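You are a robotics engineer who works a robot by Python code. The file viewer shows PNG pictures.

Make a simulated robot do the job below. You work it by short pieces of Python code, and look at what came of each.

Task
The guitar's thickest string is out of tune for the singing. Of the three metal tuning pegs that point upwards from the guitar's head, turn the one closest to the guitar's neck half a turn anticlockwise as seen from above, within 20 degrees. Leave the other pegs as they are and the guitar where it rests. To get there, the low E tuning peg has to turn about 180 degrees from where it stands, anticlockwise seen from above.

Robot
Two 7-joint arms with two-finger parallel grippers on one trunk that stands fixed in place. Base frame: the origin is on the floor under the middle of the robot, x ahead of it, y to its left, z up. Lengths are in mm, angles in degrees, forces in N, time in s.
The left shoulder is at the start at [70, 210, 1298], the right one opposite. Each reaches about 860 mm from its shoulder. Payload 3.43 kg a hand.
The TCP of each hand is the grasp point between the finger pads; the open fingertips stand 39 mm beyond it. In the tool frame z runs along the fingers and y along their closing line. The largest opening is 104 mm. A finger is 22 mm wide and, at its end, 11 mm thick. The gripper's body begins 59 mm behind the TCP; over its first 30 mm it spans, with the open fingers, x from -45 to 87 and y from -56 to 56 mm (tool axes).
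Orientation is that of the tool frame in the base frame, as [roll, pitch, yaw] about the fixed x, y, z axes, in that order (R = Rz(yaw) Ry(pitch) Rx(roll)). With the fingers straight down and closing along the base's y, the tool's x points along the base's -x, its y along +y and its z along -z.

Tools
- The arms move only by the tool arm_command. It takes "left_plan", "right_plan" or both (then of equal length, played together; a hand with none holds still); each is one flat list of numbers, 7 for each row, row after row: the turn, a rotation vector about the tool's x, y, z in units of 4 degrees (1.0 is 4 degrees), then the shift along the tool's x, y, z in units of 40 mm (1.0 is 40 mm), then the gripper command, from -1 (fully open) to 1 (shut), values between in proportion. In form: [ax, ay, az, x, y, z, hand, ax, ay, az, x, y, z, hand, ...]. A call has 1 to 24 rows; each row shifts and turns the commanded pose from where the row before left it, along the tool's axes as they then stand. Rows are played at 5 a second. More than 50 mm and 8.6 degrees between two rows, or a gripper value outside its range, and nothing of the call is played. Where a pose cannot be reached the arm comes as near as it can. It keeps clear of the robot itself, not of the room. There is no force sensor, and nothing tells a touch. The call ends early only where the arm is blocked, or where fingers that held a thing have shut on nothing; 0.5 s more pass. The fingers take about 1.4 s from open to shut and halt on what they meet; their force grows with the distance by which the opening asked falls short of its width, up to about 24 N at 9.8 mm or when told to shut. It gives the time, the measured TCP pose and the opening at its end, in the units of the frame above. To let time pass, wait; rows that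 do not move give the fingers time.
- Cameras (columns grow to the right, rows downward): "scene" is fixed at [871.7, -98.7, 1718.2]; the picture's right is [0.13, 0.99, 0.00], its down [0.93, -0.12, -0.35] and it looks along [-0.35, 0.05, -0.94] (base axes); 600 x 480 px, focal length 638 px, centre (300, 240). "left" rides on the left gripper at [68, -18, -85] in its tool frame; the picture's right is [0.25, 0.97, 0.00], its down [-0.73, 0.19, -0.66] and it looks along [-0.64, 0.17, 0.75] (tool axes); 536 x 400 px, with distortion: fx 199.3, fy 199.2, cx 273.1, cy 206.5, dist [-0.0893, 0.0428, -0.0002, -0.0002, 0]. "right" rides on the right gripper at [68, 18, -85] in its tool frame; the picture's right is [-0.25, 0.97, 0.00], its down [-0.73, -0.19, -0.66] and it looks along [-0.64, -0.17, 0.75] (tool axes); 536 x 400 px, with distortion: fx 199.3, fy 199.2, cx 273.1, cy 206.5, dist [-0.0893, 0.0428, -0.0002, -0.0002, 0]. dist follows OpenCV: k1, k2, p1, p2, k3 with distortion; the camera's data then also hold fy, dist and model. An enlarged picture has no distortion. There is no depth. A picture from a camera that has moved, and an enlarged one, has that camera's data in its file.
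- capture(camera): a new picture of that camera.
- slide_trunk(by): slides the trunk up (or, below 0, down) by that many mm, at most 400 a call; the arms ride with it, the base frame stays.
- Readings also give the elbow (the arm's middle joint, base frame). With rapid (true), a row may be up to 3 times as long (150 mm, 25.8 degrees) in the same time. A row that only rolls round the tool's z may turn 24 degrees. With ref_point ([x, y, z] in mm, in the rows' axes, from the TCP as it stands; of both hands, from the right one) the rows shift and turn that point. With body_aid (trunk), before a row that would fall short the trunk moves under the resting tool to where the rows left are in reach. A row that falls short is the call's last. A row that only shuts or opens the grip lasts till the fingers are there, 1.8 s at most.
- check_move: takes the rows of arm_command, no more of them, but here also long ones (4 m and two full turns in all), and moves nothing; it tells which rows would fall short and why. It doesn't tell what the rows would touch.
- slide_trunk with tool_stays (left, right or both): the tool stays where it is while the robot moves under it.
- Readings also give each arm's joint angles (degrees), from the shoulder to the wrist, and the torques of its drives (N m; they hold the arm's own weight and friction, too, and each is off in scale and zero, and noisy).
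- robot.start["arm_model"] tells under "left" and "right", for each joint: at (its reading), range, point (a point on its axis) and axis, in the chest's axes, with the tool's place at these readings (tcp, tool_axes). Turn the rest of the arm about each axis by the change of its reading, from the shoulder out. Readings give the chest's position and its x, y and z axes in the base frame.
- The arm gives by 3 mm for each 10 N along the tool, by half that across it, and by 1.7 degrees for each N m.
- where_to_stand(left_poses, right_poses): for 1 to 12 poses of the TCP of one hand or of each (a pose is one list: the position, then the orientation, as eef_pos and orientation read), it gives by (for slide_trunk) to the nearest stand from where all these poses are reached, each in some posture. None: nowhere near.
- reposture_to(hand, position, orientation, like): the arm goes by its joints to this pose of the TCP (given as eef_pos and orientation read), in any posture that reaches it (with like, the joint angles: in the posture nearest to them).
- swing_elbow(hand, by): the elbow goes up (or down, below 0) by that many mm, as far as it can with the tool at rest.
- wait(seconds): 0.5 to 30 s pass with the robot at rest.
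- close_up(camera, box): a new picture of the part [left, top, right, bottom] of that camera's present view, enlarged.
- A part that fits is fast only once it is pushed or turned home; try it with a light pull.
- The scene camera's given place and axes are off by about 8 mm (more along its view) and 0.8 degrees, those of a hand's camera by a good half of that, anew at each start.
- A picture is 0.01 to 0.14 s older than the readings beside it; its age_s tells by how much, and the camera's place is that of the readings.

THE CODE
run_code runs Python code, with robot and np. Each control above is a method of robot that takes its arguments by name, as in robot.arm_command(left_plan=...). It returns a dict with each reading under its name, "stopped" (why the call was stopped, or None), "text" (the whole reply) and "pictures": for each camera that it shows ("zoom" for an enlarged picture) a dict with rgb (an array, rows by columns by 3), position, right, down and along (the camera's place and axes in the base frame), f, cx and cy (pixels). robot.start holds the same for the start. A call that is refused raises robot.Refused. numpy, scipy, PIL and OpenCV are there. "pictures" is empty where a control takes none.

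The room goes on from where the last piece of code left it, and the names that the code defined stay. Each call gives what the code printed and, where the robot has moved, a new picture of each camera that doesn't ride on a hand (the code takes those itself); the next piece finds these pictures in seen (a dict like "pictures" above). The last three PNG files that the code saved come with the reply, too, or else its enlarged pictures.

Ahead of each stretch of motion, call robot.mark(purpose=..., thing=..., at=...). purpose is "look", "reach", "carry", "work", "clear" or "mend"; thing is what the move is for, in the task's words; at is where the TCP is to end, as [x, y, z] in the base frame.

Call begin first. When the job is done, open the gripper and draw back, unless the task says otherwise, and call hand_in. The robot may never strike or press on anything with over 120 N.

Request:
begin()

```text
The code runs in /workdir/runs/start0.
t: 0.0
left_eef_pos: [581.2, 206.6, 1103.2]
left_orientation: [-180.0, -0.1, 180.0]
left_opening: 103.9
left_joint angles: [107.9, 26.0, -107.8, 77.9, -83.8, 17.5, 140.4]
left_joint torques: [22.29, 0.8, 5.77, -2.62, -0.05, -0.04, 0.03]
left_elbow: [390.2, 339.9, 1392.2]
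right_eef_pos: [549.1, -281.8, 1185.4]
right_orientation: [179.9, -0.1, -179.9]
right_opening: 104.1
right_joint angles: [-55.6, 146.0, 60.3, 85.1, -83.7, 28.5, 135.3]
right_joint torques: [20.09, 4.13, 5.54, -3.05, -0.04, 0.06, -0.03]
right_elbow: [332.3, -385.3, 1460.0]
trunk travel left (down, up): [-792.0, 148.0]
chest position: [6.1, -0.3, 1298.6]
chest axes: [[1.0, 0.0, -0.0047], [0.0, 1.0, 0.0003], [0.0047, -0.0003, 1.0]]
at 0 s; pictures: scene
```

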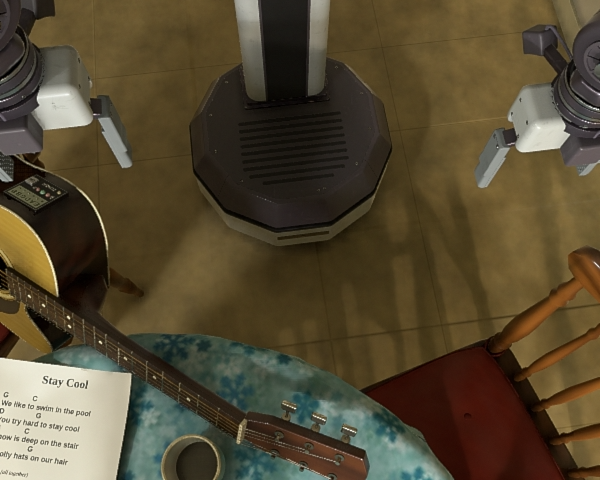

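```python
from PIL import Image
import cv2, json
print(robot.start.keys())
print(robot.start['arm_model'])
p=robot.start['pictures']['scene']
print({k:v for k,v in p.items() if k!='rgb'})
z=robot.close_up(camera='scene',box=[230,370,380,480])
print(z['text'])
zz=z['pictures']['zoom']; print({k:v for k,v in zz.items() if k!='rgb'}, zz['rgb'].shape)
Image.fromarray(zz['rgb']).save('z.png')
l=robot.capture(camera='left')['pictures']['left']; r=robot.capture(camera='right')['pictures']['right']
print({k:v for k,v in l.items() if k!='rgb'})
print({k:v for k,v in r.items() if k!='rgb'})
Image.fromarray(l['rgb']).resize((1072,800)).save('l.png');Image.fromarray(r['rgb']).resize((1072,800)).save('r.png')
```

```text
dict_keys(['stopped', 'text', 't', 'left_eef_pos', 'left_orientation', 'left_opening', 'left_joint angles', 'left_joint torques', 'left_elbow', 'right_eef_pos', 'right_orientation', 'right_opening', 'right_joint angles', 'right_joint torques', 'right_elbow', 'trunk travel left (down, up)', 'chest position', 'chest axes', 'pictures', 'arm_model'])
{'left': {'at': [107.93, 26.04, -107.79, 77.94, -83.79, 17.55, 140.36], 'range': [[-66.0, 170.0], [-23.0, 147.0], [-147.0, 147.0], [2.0, 144.0], [-84.0, 84.0], [-115.0, 115.0], [-172.0, 172.0]], 'point': [[63.9, 139.3, 0.5], [63.9, 209.9, 0.5], [154.8, 256.7, 30.4], [381.9, 340.0, 95.3], [551.4, 192.2, 82.9], [569.6, 206.7, 10.8], [570.0, 206.7, -44.2]], 'axis': [[0.0, -1.0, 0.0003], [-0.3123, 0.0003, 0.95], [-0.8535, -0.4391, -0.2805], [0.17, 0.2742, -0.9465], [-0.7318, -0.6082, -0.3076], [-0.6378, 0.7702, -0.0057], [-0.0086, 0.0003, 1.0]], 'slides': [False, False, False, False, False, False, False], 'tcp': [571.3, 206.7, -188.7], 'tool_axes': [[-1.0, 0.0001, -0.0086], [0.0001, 1.0, -0.0003], [0.0086, -0.0003, -1.0]]}, 'right':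 {'at': [-55.57, 146.0, 60.27, 85.07, -83.67, 28.47, 135.28], 'range': [[-66.0, 170.0], [-23.0, 147.0], [-147.0, 147.0], [2.0, 144.0], [-84.0, 84.0], [-115.0, 115.0], [-172.0, 172.0]], 'point': [[63.9, -138.4, 0.6], [63.9, -209.1, 0.6], [136.5, -268.7, 50.9], [326.6, -385.8, 164.3], [509.9, -255.2, 158.7], [536.2, -280.6, 92.4], [536.6, -280.6, 37.4]], 'axis': [[0.0, -1.0, 0.0003], [-0.5694, 0.0003, 0.8221], [0.6815, -0.559, 0.4722], [-0.2664, 0.4115, 0.8716], [0.6205, -0.6188, 0.4818], [0.7037, 0.7105, 0.0063], [0.0085, 0.0004, -1.0]], 'slides': [False, False, False, False, False, False, False], 'tcp': [537.9, -280.6, -107.1], 'tool_axes': [[-1.0, 0.0001, -0.0085], [0.0001, 1.0, 0.0004], [0.0085, 0.0004, -1.0]]}}
{'position': array([ 871.7,  -98.7, 1718.2]), 'right': array([0.1311, 0.9914, 0.    ]), 'down': array([ 0.928 , -0.1227, -0.3518]), 'along': array([-0.3488,  0.0461, -0.9361]), 'f': 637.5, 'cx': 300.0, 'cy': 240.0, 'age_s': 0.03}
4.00 times; it has an f, cx and cy of its own
{'position': array([ 871.7,  -98.7, 1718.2]), 'right': array([0.1311, 0.9914, 0.    ]), 'down': array([ 0.928 , -0.1227, -0.3518]), 'along': array([-0.3488,  0.0461, -0.9361]), 'f': 2550.1, 'cx': 280.0, 'cy': -480.0, 'age_s': 0.03} (480, 600, 3)
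{'position': array([ 513.9,  188.6, 1189.8]), 'right': array([-2.518e-01,  9.678e-01,  4.000e-04]), 'down': array([0.7295, 0.1895, 0.6572]), 'along': array([ 0.6359,  0.1657, -0.7538]), 'f': 199.3, 'cx': 273.1, 'cy': 206.5, 'fy': 199.2, 'dist': array([-0.0893,  0.0428, -0.0002, -0.0002,  0.    ]), 'model': 'radial', 'age_s': 0.032}
{'position': array([ 481.4, -263.6, 1268.1]), 'right': array([0.2523, 0.9677, 0.0019]), 'down': array([ 0.73  , -0.1916,  0.656 ]), 'along': array([ 0.6351, -0.1641, -0.7548]), 'f': 199.3, 'cx': 273.1, 'cy': 206.5, 'fy': 199.2, 'dist': array([-0.0893,  0.0428, -0.0002, -0.0002,  0.    ]), 'model': 'radial', 'age_s': 0.031}
at 0 s; pictures: z.png, l.png, r.png
```

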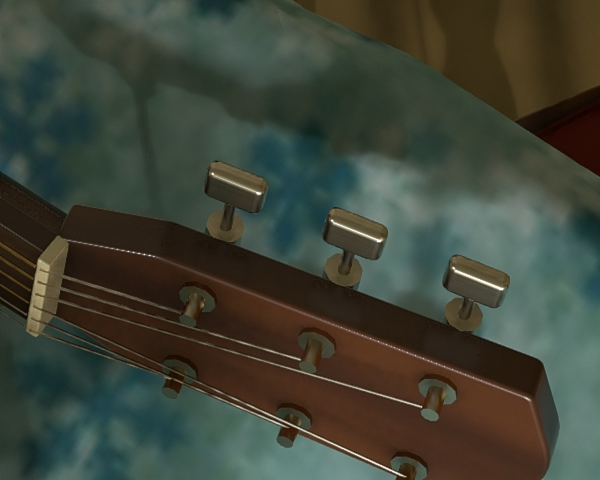

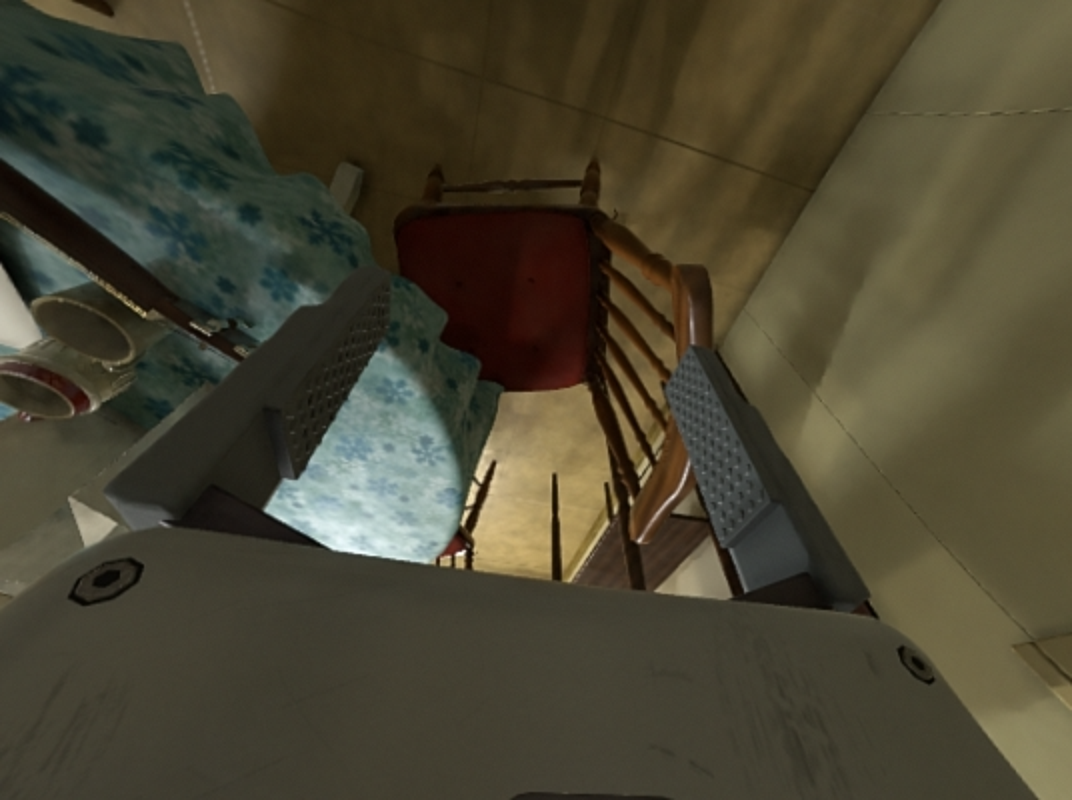

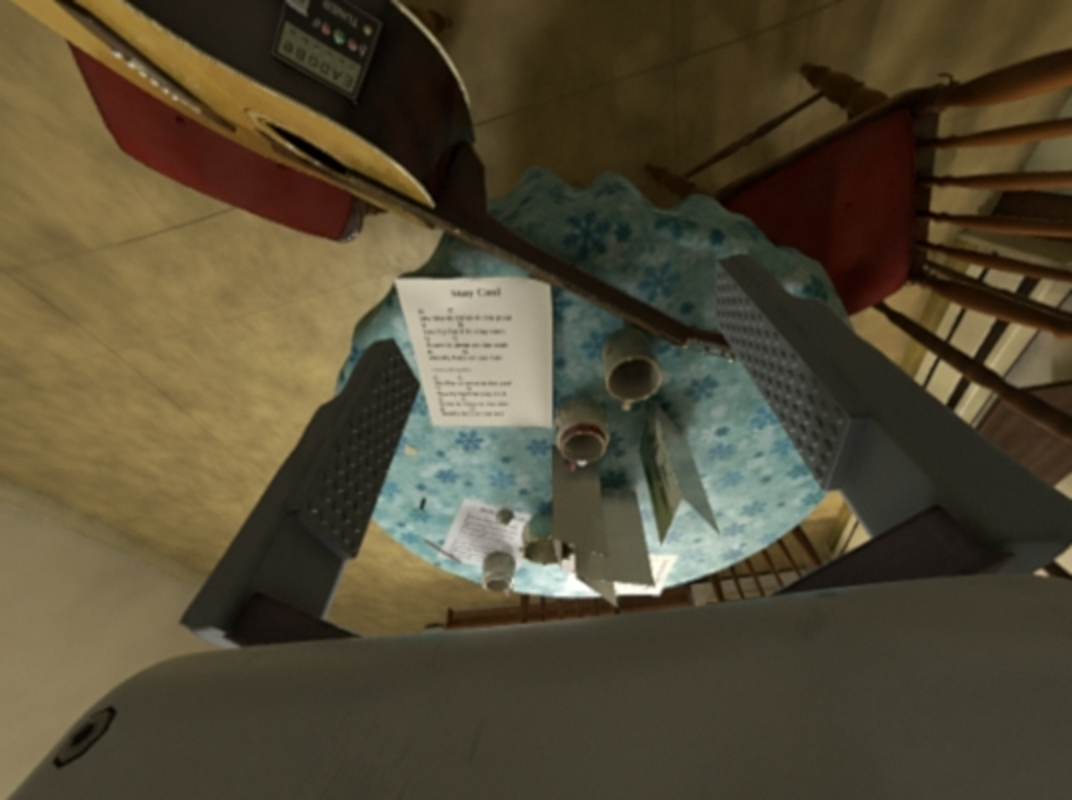

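```python
def cu(cam,box,name):
    z=robot.close_up(camera=cam,box=box)['pictures']['zoom']
    Image.fromarray(z['rgb']).save(name)
    print(name,{k:v for k,v in z.items() if k!='rgb'},z['rgb'].shape)
    return z
zs=cu('scene',[265,385,365,465],'zs.png')
zl=cu('left',[70,135,150,195],'zl.png')
zr=cu('right',[320,145,400,205],'zr.png')
```

```text
zs.png {'position': array([ 871.7,  -98.7, 1718.2]), 'right': array([0.1311, 0.9914, 0.    ]), 'down': array([ 0.928 , -0.1227, -0.3518]), 'along': array([-0.3488,  0.0461, -0.9361]), 'f': 3825.2, 'cx': 210.0, 'cy': -870.0, 'age_s': 0.03} (480, 600, 3)
zl.png {'position': array([ 513.9,  188.6, 1189.8]), 'right': array([-2.518e-01,  9.678e-01,  4.000e-04]), 'down': array([0.7295, 0.1895, 0.6572]), 'along': array([ 0.6359,  0.1657, -0.7538]), 'f': 1240.9, 'cx': 1324.9, 'cy': 467.8, 'age_s': 0.032} (396, 536, 3)
zr.png {'position': array([ 481.4, -263.6, 1268.1]), 'right': array([0.2523, 0.9677, 0.0019]), 'down': array([ 0.73  , -0.1916,  0.656 ]), 'along': array([ 0.6351, -0.1641, -0.7548]), 'f': 1263.6, 'cx': -298.7, 'cy': 404.9, 'age_s': 0.031} (396, 536, 3)
at 0 s; pictures: zs.png, zl.png, zr.png
```

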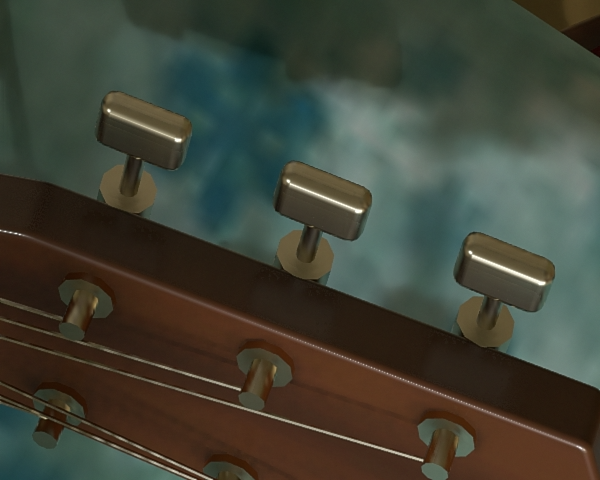

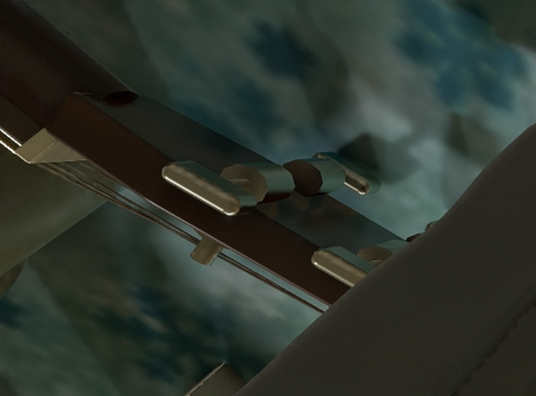

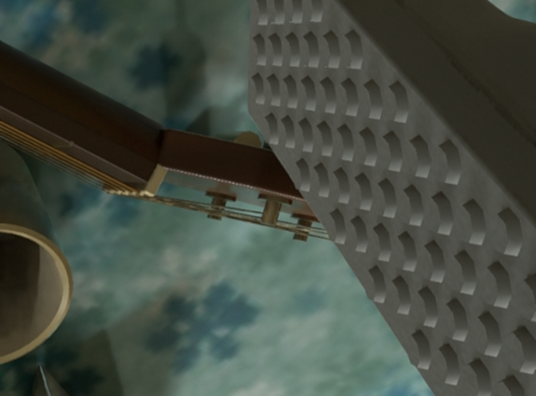

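```python
def ray(p,u,v):
    if 'dist' in p and p['dist'] is not None:
        K=np.array([[p['f'],0,p['cx']],[0,p['fy'],p['cy']],[0,0,1]])
        x,y=cv2.undistortPoints(np.array([[[u,v]]],float),K,np.array(p['dist']))[0,0]
    else:
        x=(u-p['cx'])/p['f'];y=(v-p['cy'])/p['f']
    d=p['right']*x+p['down']*y+p['along']
    return np.array(p['position'],float),d/np.linalg.norm(d)
def tri(*rs):
    A=np.zeros((3,3));b=np.zeros(3)
    for o,d in rs:
        M=np.eye(3)-np.outer(d,d);A+=M;b+=M@o
    X=np.linalg.solve(A,b)
    return X.round(1),[round(float(np.linalg.norm(np.cross(X-o,d))),1) for o,d in rs]
def proj(p,X):
    d=np.array(X)-p['position'];z=d@p['along']
    return np.array([p['cx']+p['f']*(d@p['right'])/z,p['cy']+p['f']*(d@p['down'])/z])
print('peg1 top nut end',tri(ray(zs,110,99),ray(zl,168,172)))
print('peg1 top far end',tri(ray(zs,185,127),ray(zl,232,210)))
print('peg2 top nut end',tri(ray(zs,289,170),ray(zl,318,258)))
print('housing top',tri(ray(zs,128,190),ray(zl,243,185)))
print('post1 tip',tri(ray(zs,73,329),ray(zl,201,259),ray(zr,269,224)))
zs4=zz
print('nut top',tri(ray(zs4,45,262),ray(zl,24,158),ray(zr,149,193)))
print('head corner',tri(ray(zs4,73,207),ray(zl,72,94),ray(zr,165,130)))
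for n,z in (('zs2.png',zs),('zl2.png',zl)):
    Image.fromarray(z['rgb']).resize((z['rgb'].shape[1]*2,z['rgb'].shape[0]*2),Image.LANCZOS).point(lambda v:int(255*(v/255)**0.7)).save(n)
```

```text
peg1 top nut end (array([ 773.8, -106.4,  848.2]), [2.2, 2.2])
peg1 top far end (array([782.2, -90.5, 849.6]), [2.3, 2.3])
peg2 top nut end (array([794.2, -69.1, 849.9]), [2.2, 2.2])
housing top (array([ 791.5, -105. ,  824. ]), [2.2, 2.2])
post1 tip (array([ 816.2, -116.3,  834. ]), [6.5, 2.0, 7.2])
nut top (array([ 792. , -161.9,  829.9]), [6.4, 2.6, 7.2])
head corner (array([ 773.7, -151.6,  816. ]), [6.5, 2.8, 7.5])
at 0 s; pictures: zs2.png, zl2.png
```

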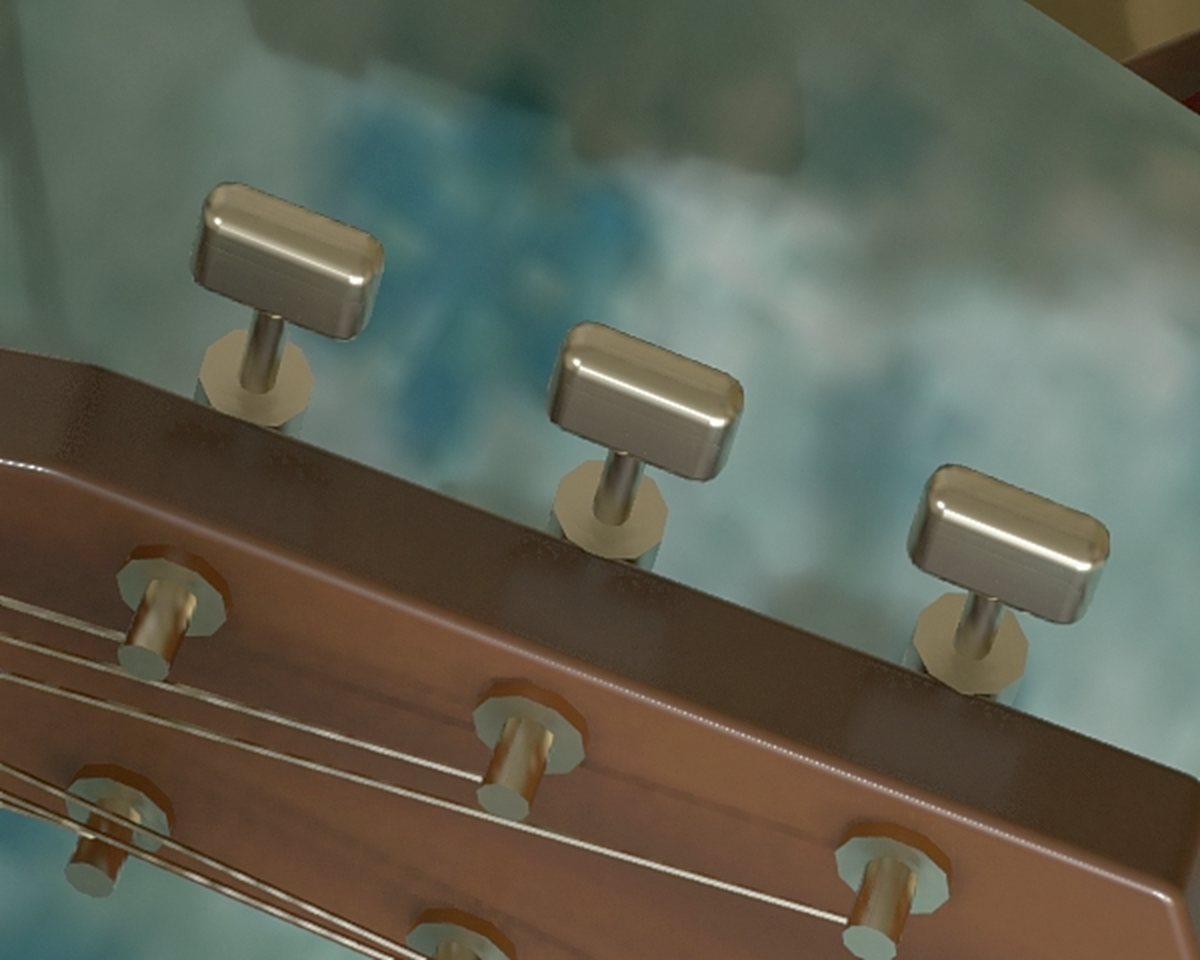

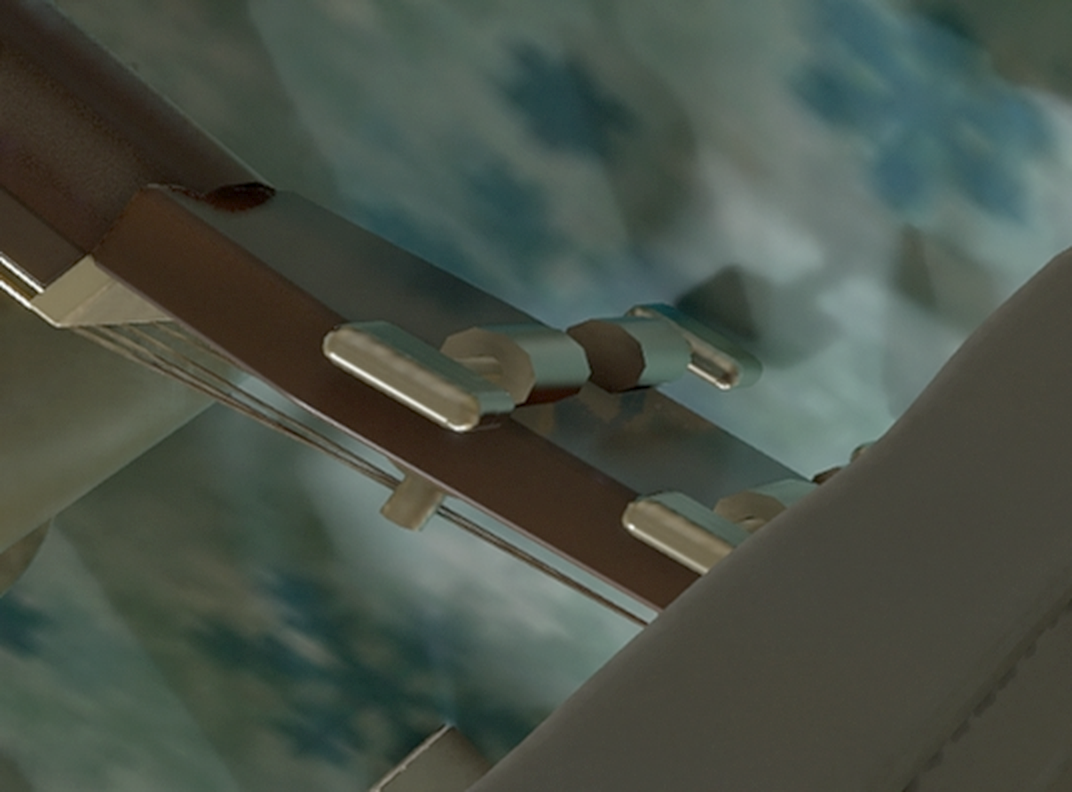

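```python
def plane(p,a,b):
    n=np.cross(ray(p,*a)[1],ray(p,*b)[1]);return n/np.linalg.norm(n)
n1=plane(zs,(295/2,228/2),(257/2,380/2)); n1b=plane(zs,(172/2,590/2),(118/2,805/2))
n2=plane(zl,(400/2,380/2),(705/2,347/2))
for n in (n1,n1b):
    u=np.cross(n,n2);u/=np.linalg.norm(u);u*=np.sign(u[2]);print(u,np.degrees(np.arccos(u[2])))
n3=plane(zs,(295/2,228/2),(1022/2,512/2)); n4=plane(zl,(330/2,340/2),(630/2,512/2))
a=np.cross(n3,n4);a/=np.linalg.norm(a);a*=np.sign(a[1]);print(a,a@u)
zs3=cu('scene',[0,140,300,380],'a.png')
zr3=cu('right',[0,0,400,300],'b.png')
zs5=cu('scene',[150,330,450,480],'c.png')
```

```text
[-0.47531797  0.22655137  0.85014546] 31.77250592331176
[-0.47608114  0.23023261  0.84872828] 31.926381866272166
[0.47751704 0.87765696 0.04117918] 0.009678333441171125
a.png {'position': array([ 871.7,  -98.7, 1718.2]), 'right': array([0.1311, 0.9914, 0.    ]), 'down': array([ 0.928 , -0.1227, -0.3518]), 'along': array([-0.3488,  0.0461, -0.9361]), 'f': 1275.1, 'cx': 600.0, 'cy': 200.0, 'age_s': 0.03} (480, 600, 3)
b.png {'position': array([ 481.4, -263.6, 1268.1]), 'right': array([0.2523, 0.9677, 0.0019]), 'down': array([ 0.73  , -0.1916,  0.656 ]), 'along': array([ 0.6351, -0.1641, -0.7548]), 'f': 251.6, 'cx': 358.0, 'cy': 272.4, 'age_s': 0.031} (396, 536, 3)
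c.png {'position': array([ 871.7,  -98.7, 1718.2]), 'right': array([0.1311, 0.9914, 0.    ]), 'down': array([ 0.928 , -0.1227, -0.3518]), 'along': array([-0.3488,  0.0461, -0.9361]), 'f': 1275.1, 'cx': 300.0, 'cy': 0.0, 'age_s': 0.03} (480, 600, 3)
at 0 s; pictures: a.png, b.png, c.png
```

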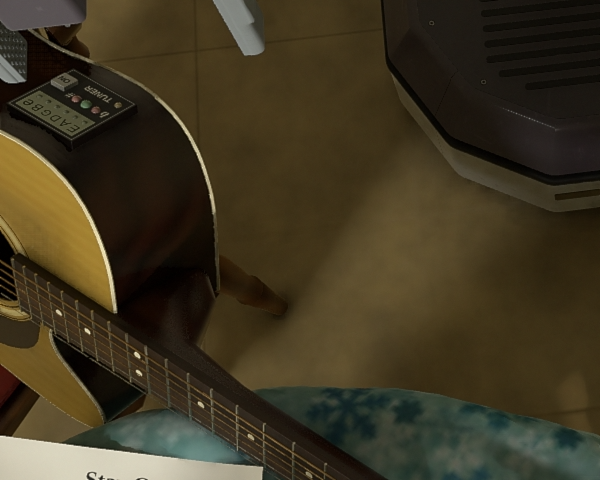

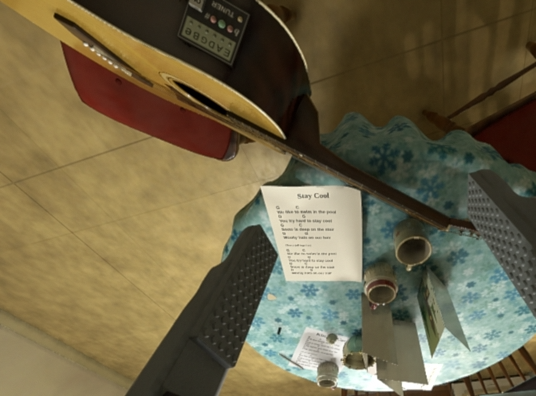

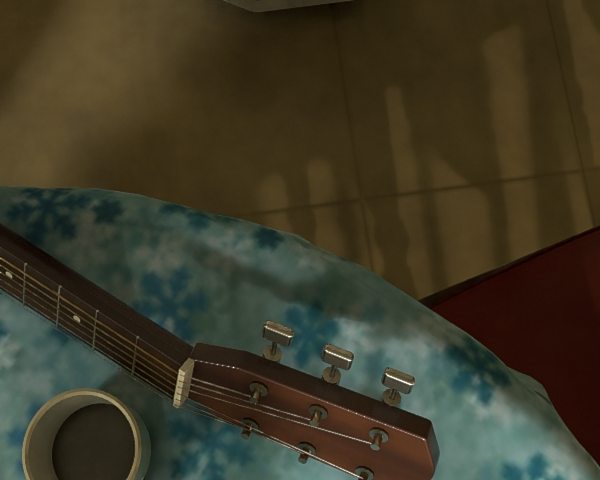

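```python
from scipy.spatial.transform import Rotation as Ro, Slerp
U=np.array([-0.4757,0.228,0.8495]);U/=np.linalg.norm(U)
A=a-(a@U)*U;A/=np.linalg.norm(A)
P=np.array([778,-98.5,849.])
def frame(x,z): return np.column_stack([x,np.cross(z,x),z])
def rpy(R): return Ro.from_matrix(R).as_euler('xyz',degrees=True)
def Rm(o): return Ro.from_euler('xyz',o,degrees=True).as_matrix()
def Rax(ax,deg): return Ro.from_rotvec(np.array(ax)/np.linalg.norm(ax)*np.radians(deg)).as_matrix()
for hand in('left','right'):
  for s in (1,-1):
    R0=frame(s*A,-U)
    poses=[list(map(float,list(P+26*U)+list(rpy(Rax(U,d)@R0)))) for d in (0,45,90,135,180)]+[list(map(float,list(P+100*U)+list(rpy(Rax(U,d)@R0)))) for d in (0,180)]
    try:
        print(hand,s,robot.where_to_stand(**{hand+'_poses':poses})['text'])
    except Exception as e: print(hand,s,e)
AM=robot.start['arm_model']
def fk(hand,q,cp,ca):
    m=AM[hand];R=np.eye(3);t=np.zeros(3);pts=[]
    for i in range(7):
        p=np.array(m['point'][i]);Ri=Rax(m['axis'][i],q[i]-m['at'][i])
        pts.append(R@p+t)
        t=R@(p-Ri@p)+t;R=R@Ri
    C=np.array(ca).T
    return C@(R@np.array(m['tcp'])+t)+cp, C@R@np.array(m['tool_axes']).T,[C@p+cp for p in pts]
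S=robot.start
cp0=np.array(S['chest position']);ca0=S['chest axes']
for h in('left','right'): print(fk(h,S[h+'_joint angles'],cp0,ca0))
```

```text
left 1 by: None
left -1 by: None
right 1 by: -300.0
right -1 by: -300.0
(array([ 576.64322431,  206.45263761, 1107.02365599]), array([[-1.00003956e+00, -6.99860315e-04,  4.05747858e-03],
       [-6.92109658e-04,  9.99999419e-01,  9.33556690e-04],
       [-4.05809681e-03,  9.29846122e-04, -1.00003945e+00]]), [array([  70.00235,  138.99985, 1298.84146]), array([  70.00236109,  209.59985   , 1298.86263994]), array([ 161.08938117,  256.32406043, 1328.31181034]), array([ 388.58395852,  339.44125161, 1392.06320612]), array([ 558.02693666,  191.65594305, 1378.71627872]), array([ 575.84949364,  206.20650475, 1306.53138077]), array([ 575.99965325,  206.27434272, 1251.52956309])])
(array([ 543.21516577, -280.67374554, 1188.69267798]), array([[-1.00004364e+00, -1.63373781e-06,  2.65745804e-03],
       [-1.06329029e-06,  9.99999666e-01,  9.64374137e-04],
       [-2.65750158e-03,  9.63502786e-04, -1.00004330e+00]]), [array([  70.00282, -138.70018, 1298.85815]), array([  70.00280889, -209.40018   , 1298.83694006]), array([ 142.8653579, -269.01527  , 1348.7396962]), array([ 333.55303195, -386.14276067, 1461.12514662]), array([ 516.73203624, -255.41093528, 1454.6499356 ]), array([ 542.68073694, -280.78631508, 1388.20138594]), array([ 542.75940751, -280.7553052 , 1333.19938645])])
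at 0 s; pictures: scene
```

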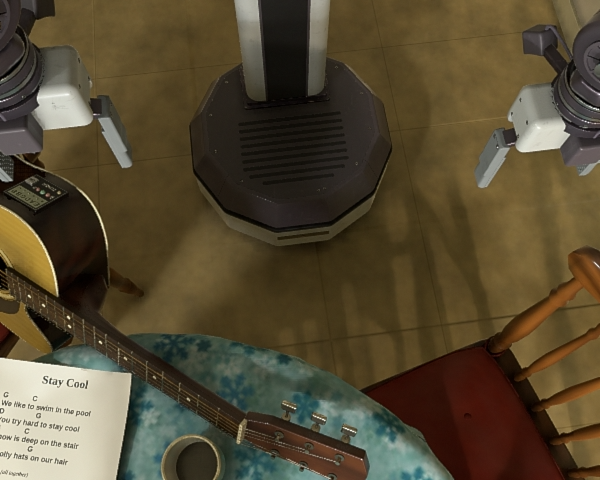

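```python
from scipy.optimize import least_squares
def ik(hand,pos,R,cp,q0,w=0.02):
    rg=np.array(AM[hand]['range'])
    def f(q):
        p,Rr,_=fk(hand,q,cp,ca0)
        return np.r_[p-pos,np.degrees(Ro.from_matrix(Rr@R.T).as_rotvec())*5,w*(q-q0)]
    s=least_squares(f,np.clip(q0,rg[:,0]+.01,rg[:,1]-.01),bounds=(rg[:,0],rg[:,1]))
    return s.x,np.linalg.norm(s.fun[:6])
q0=np.array(S['right_joint angles'])
for dz in(-150,-200,-250,-300,-350,-400):
  for s in(1,-1):
    q,e=ik('right',P+26*U,frame(s*A,-U),cp0+[0,0,dz],q0 if s<0 else np.r_[q0[:6],-100])
    pts=fk('right',q,cp0+[0,0,dz],ca0)[2]
    print(dz,s,q.round(0),round(e,2),pts[3].round(0))
sc=S['pictures']['scene']
print('chair post top',tri(ray(sc,585,258),ray(l,345,137)))
print('chair seat corner',tri(ray(sc,493,345),ray(l,296,110),ray(r,456,55)))
print('neck heel',tri(ray(sc,58,297),ray(r,217,103)))
print('tuner corner',tri(ray(zs3,137,106),ray(r,190,11)))
print('sheet corner',tri(ray(sc,131,374),ray(r,275,141)))
print('mug rim centre',tri(ray(sc,193,466),ray(r,317,190),ray(l,42,165)))
for uv in[(150,334),(250,346),(330,375),(400,420),(450,478)]:
    o,d=ray(sc,*uv);print((o+d*(740-o[2])/d[2]).round(0))
```

```text
-150 1 [-66. 147.  50.  97. -39. -13. -95.] 196.86 [ 362. -383. 1257.]
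-150 -1 [-66. 147.  50.  97. -39. -13.  85.] 196.78 [ 362. -383. 1257.]
-200 1 [-66. 147.  56.  95. -45. -13. -96.] 181.13 [ 361. -382. 1210.]
-200 -1 [-66. 147.  56.  95. -45. -13.  84.] 181.05 [ 361. -382. 1210.]
-250 1 [-66. 147.  63.  93. -51. -12. -97.] 170.13 [ 361. -380. 1163.]
-250 -1 [-66. 147.  63.  93. -51. -12.  83.] 170.04 [ 361. -380. 1163.]
-300 1 [-66. 147.  69.  91. -57. -12. -99.] 163.95 [ 361. -379. 1117.]
-300 -1 [-66. 147.  69.  91. -57. -12.  81.] 163.85 [ 361. -379. 1117.]
-350 1 [ -66.  147.   76.   89.  -63.  -12. -101.] 162.54 [ 360. -378. 1070.]
-350 -1 [-66. 147.  76.  89. -63. -12.  79.] 162.44 [ 360. -378. 1070.]
-400 1 [ -66.  147.   83.   87.  -68.  -12. -104.] 165.74 [ 359. -378. 1023.]
-400 -1 [-66. 147.  83.  87. -68. -12.  76.] 165.62 [ 359. -378. 1023.]
chair post top (array([620.7, 361.4, 818.6]), [1.7, 1.7])
chair seat corner (array([675. , 312.9, 463.7]), [0.5, 4.3, 3.8])
neck heel (array([ 560.9, -426.9,  765. ]), [7.5, 7.5])
tuner corner (array([ 411.6, -393.2,  818. ]), [6.8, 6.8])
sheet corner (array([ 691. , -320. ,  759.4]), [8.9, 8.9])
mug rim centre (array([ 832.5, -232.9,  823.5]), [5.5, 6.9, 2.6])
[ 631. -302.  740.]
[ 670. -150.  740.]
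[730. -34. 740.]
[809.  59. 740.]
[898. 115. 740.]
at 0 s; pictures: none, as the robot has not moved
```

```python
ql=np.array(S['left_joint angles'])
for dz in(-150,-200,-250,-300,-350):
  for h in (26,70):
    q,e=ik('left',P+h*U,frame(A,-U),cp0+[0,0,dz],np.r_[ql[:6],0])
    print('L',dz,h,q.round(0),round(e,2),fk('left',q,cp0+[0,0,dz],ca0)[2][3].round(0))
rng=np.random.default_rng(0);rg=np.array(AM['right']['range'])
for dz in(-150,-200,-250,-300,-350):
  for k in range(6):
    qq=rng.uniform(rg[:,0],rg[:,1])
    q,e=ik('right',P+26*U,frame(-A,-U),cp0+[0,0,dz],qq,w=0.005)
    if e<20: print('R',dz,q.round(0),round(e,2),fk('right',q,cp0+[0,0,dz],ca0)[2][3].round(0))
```

```text
L -150 26 [ 74. -22.  -5.  11.  -1. -54. -95.] 4.62 [ 394.   72. 1090.]
L -150 70 [  93.  -18. -126.   22.  -45.   21.   30.] 0.07 [ 400.   76. 1151.]
L -200 26 [  93.  -22. -147.   16.  -32.   36.   46.] 8.6 [ 393.   59. 1089.]
L -200 70 [  99.  -18. -125.   24.  -49.   24.   30.] 0.07 [ 399.   77. 1133.]
L -250 26 [  98.  -22. -147.   17.  -34.   40.   47.] 7.43 [ 392.   59. 1069.]
L -250 70 [ 104.  -19. -130.   24.  -48.   32.   34.] 0.07 [ 393.   73. 1112.]
L -300 26 [ 103.  -22. -147.   18.  -35.   44.   48.] 9.37 [ 390.   60. 1048.]
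L -300 70 [ 109.  -20. -139.   23.  -43.   42.   41.] 0.08 [ 386.   69. 1086.]
L -350 26 [ 108.  -22. -147.   19.  -35.   48.   48.] 14.29 [ 385.   62. 1026.]
L -350 70 [ 113.  -21. -147.   21.  -38.   52.   48.] 2.21 [ 378.   65. 1054.]
R -150 [  89.  -16. -147.   16.  -54.   22.   82.] 3.12 [ 407.  -96. 1118.]
R -150 [ 83. -13. 138.   2.  28.  54. 172.] 13.59 [ 415. -148. 1083.]
R -150 [  88.  -23.  109.   23.   47.   27. -166.] 0.0 [ 408.  -97. 1128.]
R -150 [ 75.  -3. -44.  26. -45. -65.  11.] 0.0 [ 417. -167. 1077.]
R -150 [ 62.  -6. -30.  43.   2. -81. -38.] 0.0 [ 394. -159. 1008.]
R -200 [ 65.  -5. -28.  47.  -6. -87. -33.] 0.0 [ 402. -164.  977.]
R -200 [ 66. -10. -27.  41.  31. -84. -67.] 0.0 [ 397. -132.  981.]
R -200 [  92.  -21.  104.   16.   57.   27. -157.] 0.01 [ 413. -112. 1104.]
R -200 [ 70.  -3. -29.  40. -34. -82.  -7.] 0.0 [ 412. -175. 1006.]
R -250 [106. -23. 147.  40.  23.  42. 159.] 9.07 [ 397.  -86. 1119.]
R -250 [  95.  -13.  121.    2.   58.   46. -160.] 0.0 [ 422. -156. 1063.]
R -250 [103. -23. 135.  34.  36.  41. 172.] 8.34 [ 401.  -90. 1105.]
R -250 [ 69.  -8. -28.  47.  17. -91. -55.] 0.0 [ 406. -149.  948.]
R -300 [ 105.  -16. -147.   21.  -62.   32.   77.] 4.62 [ 402.  -97. 1062.]
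R -300 [ 84.  -5. -23.  31. -50. -86.   3.] 0.0 [ 424. -166.  987.]
R -300 [112. -23. 147.  40.  26.  45. 160.] 4.91 [ 389.  -86. 1098.]
R -350 [ 92.  -6. -22.  22. -51. -85.   2.] 0.0 [ 421. -158.  988.]
R -350 [116. -22. 147.  39.  31.  49. 162.] 0.0 [ 383.  -90. 1071.]
at 0 s; pictures: none, as the robot has not moved
```

```python
for nm,s_,l_,r_ in[('post',ray(zs,73,329),ray(zl,201,259),ray(zr,269,224)),('corner',ray(zs4,73,207),ray(zl,72,94),ray(zr,165,130)),('front corner',ray(zs4,60,237),ray(zl,45,129),ray(zr,160,166))]:
    print(nm,'SL',tri(s_,l_),'LR',tri(l_,r_),'SR',tri(s_,r_))
def rows_between(p0,R0,p1,R1,g):
    return list(np.degrees(Ro.from_matrix(R0.T@R1).as_rotvec())/4)+list(R0.T@(np.array(p1)-p0)/40)+[g]
for hand,s in(('left',1),('left',-1),('right',1),('right',-1)):
    p0=np.array(S[hand+'_eef_pos']);R0=Rm(S[hand+'_orientation'])
    R1=frame(s*A,-U)
    rows=rows_between(p0,R0,P+80*U,R1,0)+rows_between(P+80*U,R1,P+26*U,R1,0)
    print(hand,s,robot.check_move(**{hand+'_plan':[float(x) for x in rows]})['text'])
for hand in('left','right'):
  for h in(26,36,46,60,100):
    print(hand,h,robot.where_to_stand(**{hand+'_poses':[list(map(float,list(P+h*U)+list(rpy(frame(A,-U)))))]})['text'])
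```

```text
post SL (array([ 820. , -120.9,  831.3]), [2.0, 2.0]) LR (array([ 811.2, -111.8,  838.5]), [2.9, 2.9]) SR (array([ 815.8, -116.2,  831.5]), [6.7, 6.7])
corner SL (array([ 777.3, -156.3,  813.6]), [2.2, 2.2]) LR (array([ 769.6, -146.8,  820.4]), [3.6, 3.6]) SR (array([ 772.9, -151.7,  813. ]), [6.8, 6.8])
front corner SL (array([ 787.2, -161.4,  821.8]), [1.9, 1.9]) LR (array([ 779.1, -151.4,  829.3]), [3.0, 3.0]) SR (array([ 783.2, -156.4,  822.1]), [6.8, 6.8])
left 1 left hand would fall short: row 1, 2 (row 1: joint 3 at its end (1 is at the shoulder); short by 15.0 mm and 5.0 degrees; the last pose is in reach with the trunk moved by -200.0 mm; with body_aid the robot looks for a place from which the rows are in reach)
left -1 left hand would fall short: row 2 (row 2: joint 2 at its end (1 is at the shoulder); short by 56.0 mm and 0.0 degrees; the last pose is in reach with the trunk moved by -200.0 mm; with body_aid the robot looks for a place from which the rows are in reach)
right 1 right hand would fall short: row 1, 2 (row 1: joint 1, 2 at its end (1 is at the shoulder); short by 301.0 mm and 94.0 degrees; the last pose is in reach with the trunk moved by -50.0 mm; with body_aid the robot looks for a place from which the rows are in reach)
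right -1 right hand would fall short: row 1, 2 (row 1: joint 2, 5 at its end (1 is at the shoulder); short by 375.0 mm and 65.0 degrees; the last pose is in reach with the trunk moved by -50.0 mm; with body_aid the robot looks for a place from which the rows are in reach)
left 26 by: None
left 36 by: None
left 46 by: None
left 60 by: None
left 100 by: -200.0
right 26 by: -300.0
right 36 by: -200.0
right 46 by: -200.0
right 60 by: -200.0
right 100 by: -200.0
at 0 s; pictures: scene
```

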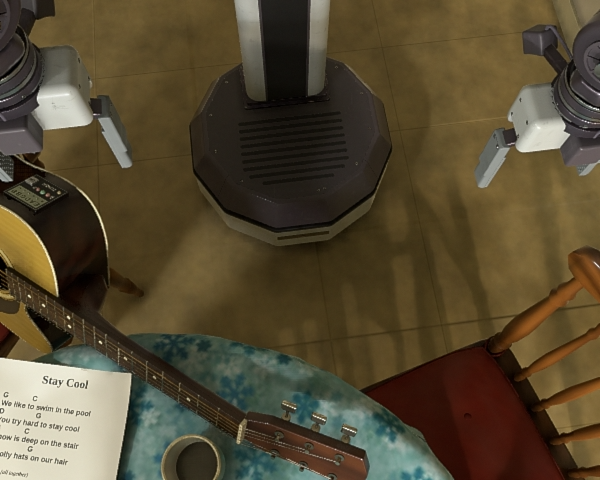

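```python
P=np.array([773.,-93.,853.])
RG=frame(A,-U)
qref=np.array([66,-7,-28,46,10,-87,132.])
for h in (26,60,110):
    q,e=ik('right',P+h*U,RG,cp0+[0,0,-200],qref);print(h,q.round(0),e,fk('right',q,cp0+[0,0,-200],ca0)[2][3].round(0))
qpre=q
for t in np.linspace(0,1,11):
    p,R,pts=fk('right',q0+(qpre-q0)*t,cp0,ca0);print(round(t,1),p.round(0),R[:,2].round(2),pts[3].round(0))
print(P+110*U+[0,0,200],rpy(RG))
```

```text
26 [ 64.  -7. -29.  48.  11. -88. 133.] 0.0009177021869067952 [ 398. -153.  971.]
60 [ 64.  -6. -31.  56.  11. -95. 133.] 0.003116532933420737 [ 398. -157.  969.]
110 [  65.   -5.  -32.   64.   11. -104.  134.] 0.0048540261673489194 [ 400. -159.  975.]
0.0 [ 543. -281. 1189.] [ 0.  0. -1.] [ 334. -386. 1461.]
0.1 [ 579. -429. 1245.] [ 0.37 -0.06 -0.93] [ 256. -463. 1467.]
0.2 [ 567. -575. 1275.] [ 0.61 -0.2  -0.77] [ 179. -521. 1434.]
0.3 [ 528. -694. 1256.] [ 0.7  -0.37 -0.61] [ 121. -556. 1367.]
0.4 [ 495. -765. 1187.] [ 0.67 -0.52 -0.52] [  96. -564. 1279.]
0.5 [ 497. -772. 1090.] [ 0.6  -0.6  -0.53] [ 109. -546. 1189.]
0.6 [ 541. -712. 1000.] [ 0.52 -0.6  -0.61] [ 157. -502. 1115.]
0.7 [ 616. -591.  952.] [ 0.47 -0.53 -0.7 ] [ 229. -436. 1074.]
0.8 [ 692. -429.  966.] [ 0.45 -0.42 -0.78] [ 306. -352. 1073.]
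0.9 [ 735. -247. 1039.] [ 0.46 -0.31 -0.83] [ 368. -257. 1110.]
1.0 [ 721.  -68. 1146.] [ 0.48 -0.23 -0.85] [ 400. -159. 1175.]
[ 720.67103082  -67.91905619 1146.44851653] [148.21561414  -1.97371297  61.21058686]
at 0 s; pictures: none, as the robot has not moved
```

```python
fl=lambda v:[float(x) for x in v]
pre=P+110*U
robot.mark(purpose='reach',thing='low E tuning peg',at=fl(pre))
try:
    o=robot.reposture_to(hand='right',position=fl(pre+[0,0,200]),orientation=fl(rpy(RG)),like=fl(qpre))
    print(o['text'])
except robot.Refused as e: print('refused',e)
```

```text
t: 7.1
left_eef_pos: [581.7, 208.0, 1102.2]
left_orientation: [-180.0, -0.1, 180.0]
left_opening: 103.9
left_joint angles: [108.0, 26.0, -107.9, 78.0, -83.7, 17.7, 140.5]
left_joint torques: [22.66, 0.31, 6.13, -2.62, 0.03, 0.02, 0.04]
left_elbow: [386.8, 338.4, 1391.3]
right_eef_pos: [721.1, -68.8, 1147.2]
right_orientation: [148.2, -1.8, 61.3]
right_opening: 104.1
right_joint angles: [64.2, -5.8, -25.6, 66.7, -8.4, -106.1, 147.9]
right_joint torques: [24.18, -1.66, 1.88, 5.96, 0.31, 0.44, -0.03]
right_elbow: [398.6, -161.3, 1168.6]
trunk travel left (down, up): [-792.0, 148.0]
chest position: [6.8, 1.2, 1298.2]
chest axes: [[1.0, 0.0, -0.0051], [0.0, 1.0, -0.0009], [0.0051, 0.0009, 1.0]]
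at 7 s; pictures: scene
```

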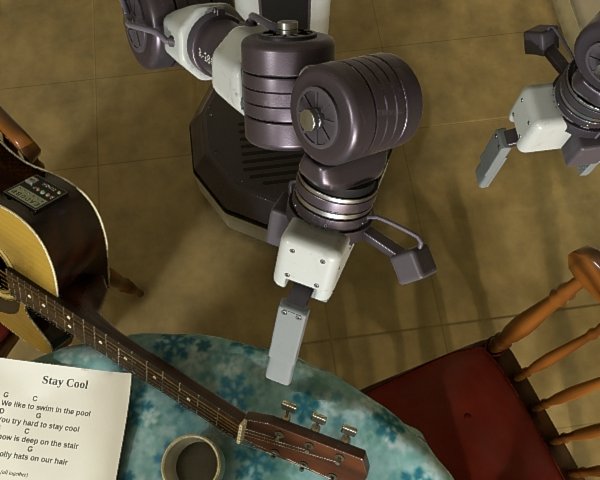

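```python
st1=o
r1=robot.capture(camera='right')['pictures']['right']
Image.fromarray(r1['rgb']).resize((1072,800)).save('r.png')
def projd(p,X):
    d=np.array(X)-p['position'];z=d@p['along'];x=d@p['right']/z;y=d@p['down']/z;r2=x*x+y*y
    k=1+p['dist'][0]*r2+p['dist'][1]*r2*r2
    return np.array([p['cx']+p['f']*x*k,p['cy']+p['fy']*y*k])
c=projd(r1,P+30*A-20*U);print(c)
def big(z,n,g=0.7):Image.fromarray(z['rgb']).resize((z['rgb'].shape[1]*2,z['rgb'].shape[0]*2),Image.LANCZOS).point(lambda v:int(255*(v/255)**g)).save(n)
z1=cu('right',[int(c[0]-44),int(c[1]-33),int(c[0]+44),int(c[1]+33)],'z1.png');big(z1,'z1.png')
```

```text
[211.66062739  93.84338854]
z1.png {'position': array([ 725. ,    3.8, 1229.9]), 'right': array([ 0.5916, -0.6302,  0.5029]), 'down': array([-0.8034, -0.4081,  0.4337]), 'along': array([-0.0681, -0.6606, -0.7477]), 'f': 1098.2, 'cx': 624.4, 'cy': 845.4, 'age_s': 0.046} (396, 536, 3)
at 7 s; pictures: r.png, z1.png
```

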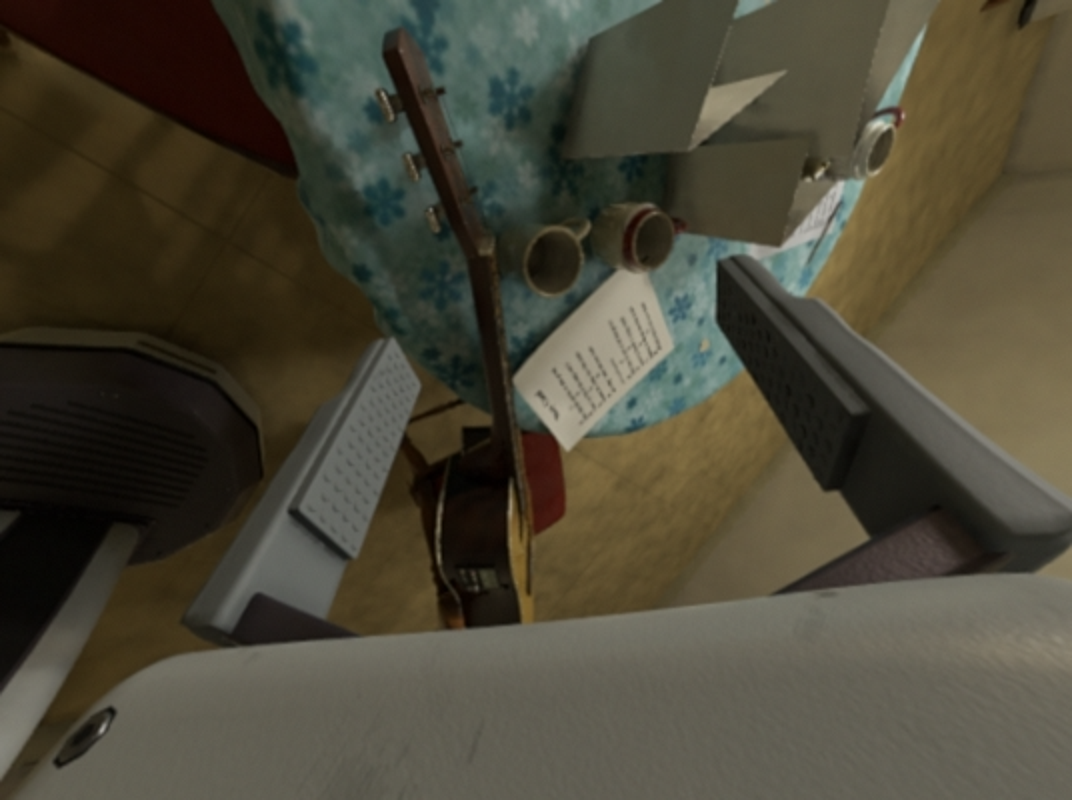

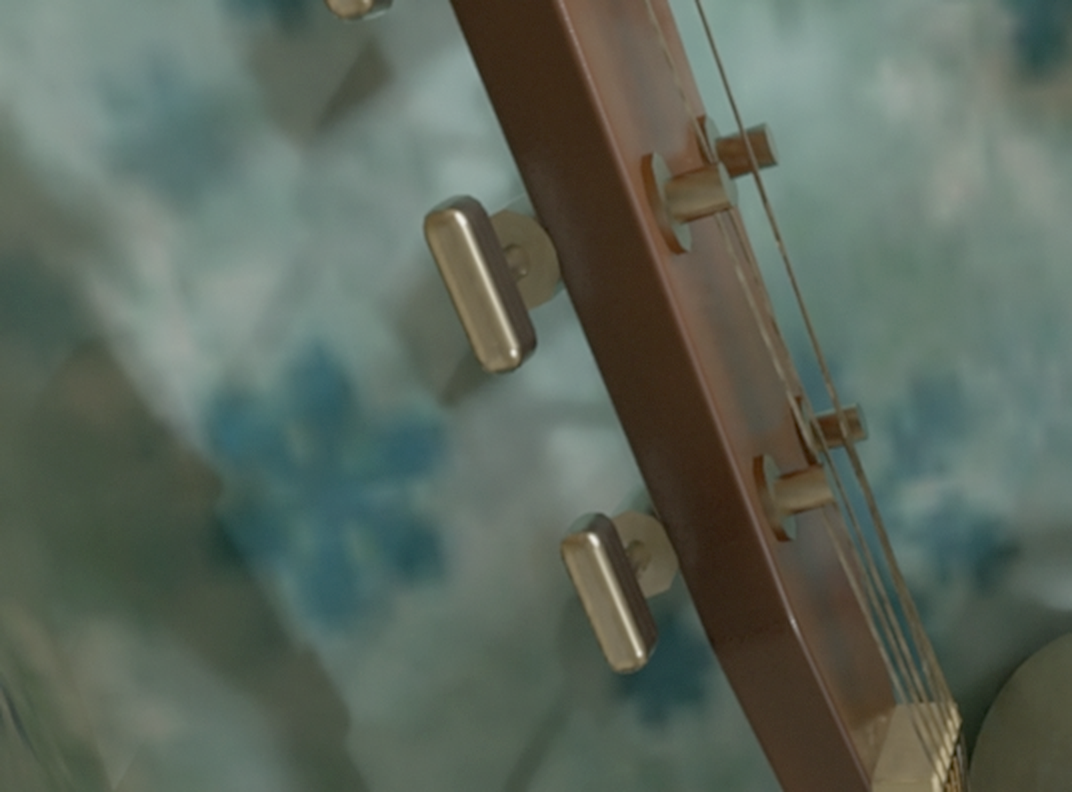

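```python
ra=ray(z1,604/2,603/2)
print(tri(ra,ray(zl,200,191)),tri(ra,ray(zs,147.5,114)))
robot.mark(purpose='reach',thing='low E tuning peg',at=fl(pre))
o=robot.slide_trunk(by=-200);print(o['text']);st2=o
r2=robot.capture(camera='right')['pictures']['right']
Image.fromarray(r2['rgb']).resize((1072,800)).save('r.png')
c=projd(r2,P-10*U);print(c)
z2=cu('right',[int(c[0]-44),int(c[1]-33),int(c[0]+44),int(c[1]+33)],'z2.png');big(z2,'z2.png')
```

```text
(array([776.4, -90.3, 854.5]), [2.2, 2.2]) (array([777.9, -97.1, 832.9]), [4.2, 4.2])
t: 10.1
left_eef_pos: [581.3, 206.7, 903.6]
left_orientation: [-180.0, -0.1, 180.0]
left_opening: 103.9
left_joint angles: [108.4, 25.9, -108.3, 77.9, -83.5, 18.0, 140.4]
left_joint torques: [21.6, 0.28, 5.89, -2.93, 0.02, 0.0, -0.05]
left_elbow: [387.0, 337.9, 1193.3]
right_eef_pos: [720.6, -66.7, 948.9]
right_orientation: [148.1, -1.8, 61.3]
right_opening: 104.1
right_joint angles: [64.4, -6.0, -25.0, 66.3, -9.9, -106.0, 148.9]
right_joint torques: [23.9, -1.58, 1.46, 5.78, 0.36, 0.48, 0.02]
right_elbow: [399.9, -160.8, 969.8]
trunk travel left (down, up): [-592.0, 348.0]
chest position: [5.7, 0.9, 1096.5]
chest axes: [[1.0, 0.0, -0.0049], [0.0, 1.0, -0.0009], [0.0049, 0.0009, 1.0]]
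[273.95689961 125.42750385]
z2.png {'position': array([ 724.5,    4.2, 1030.8]), 'right': array([ 0.5923, -0.6307,  0.5014]), 'down': array([-0.8027, -0.4083,  0.4346]), 'along': array([-0.0694, -0.6599, -0.7481]), 'f': 1139.5, 'cx': 268.1, 'cy': 674.1, 'age_s': 0.039} (396, 536, 3)
at 10 s; pictures: scene, r.png, z2.png
```

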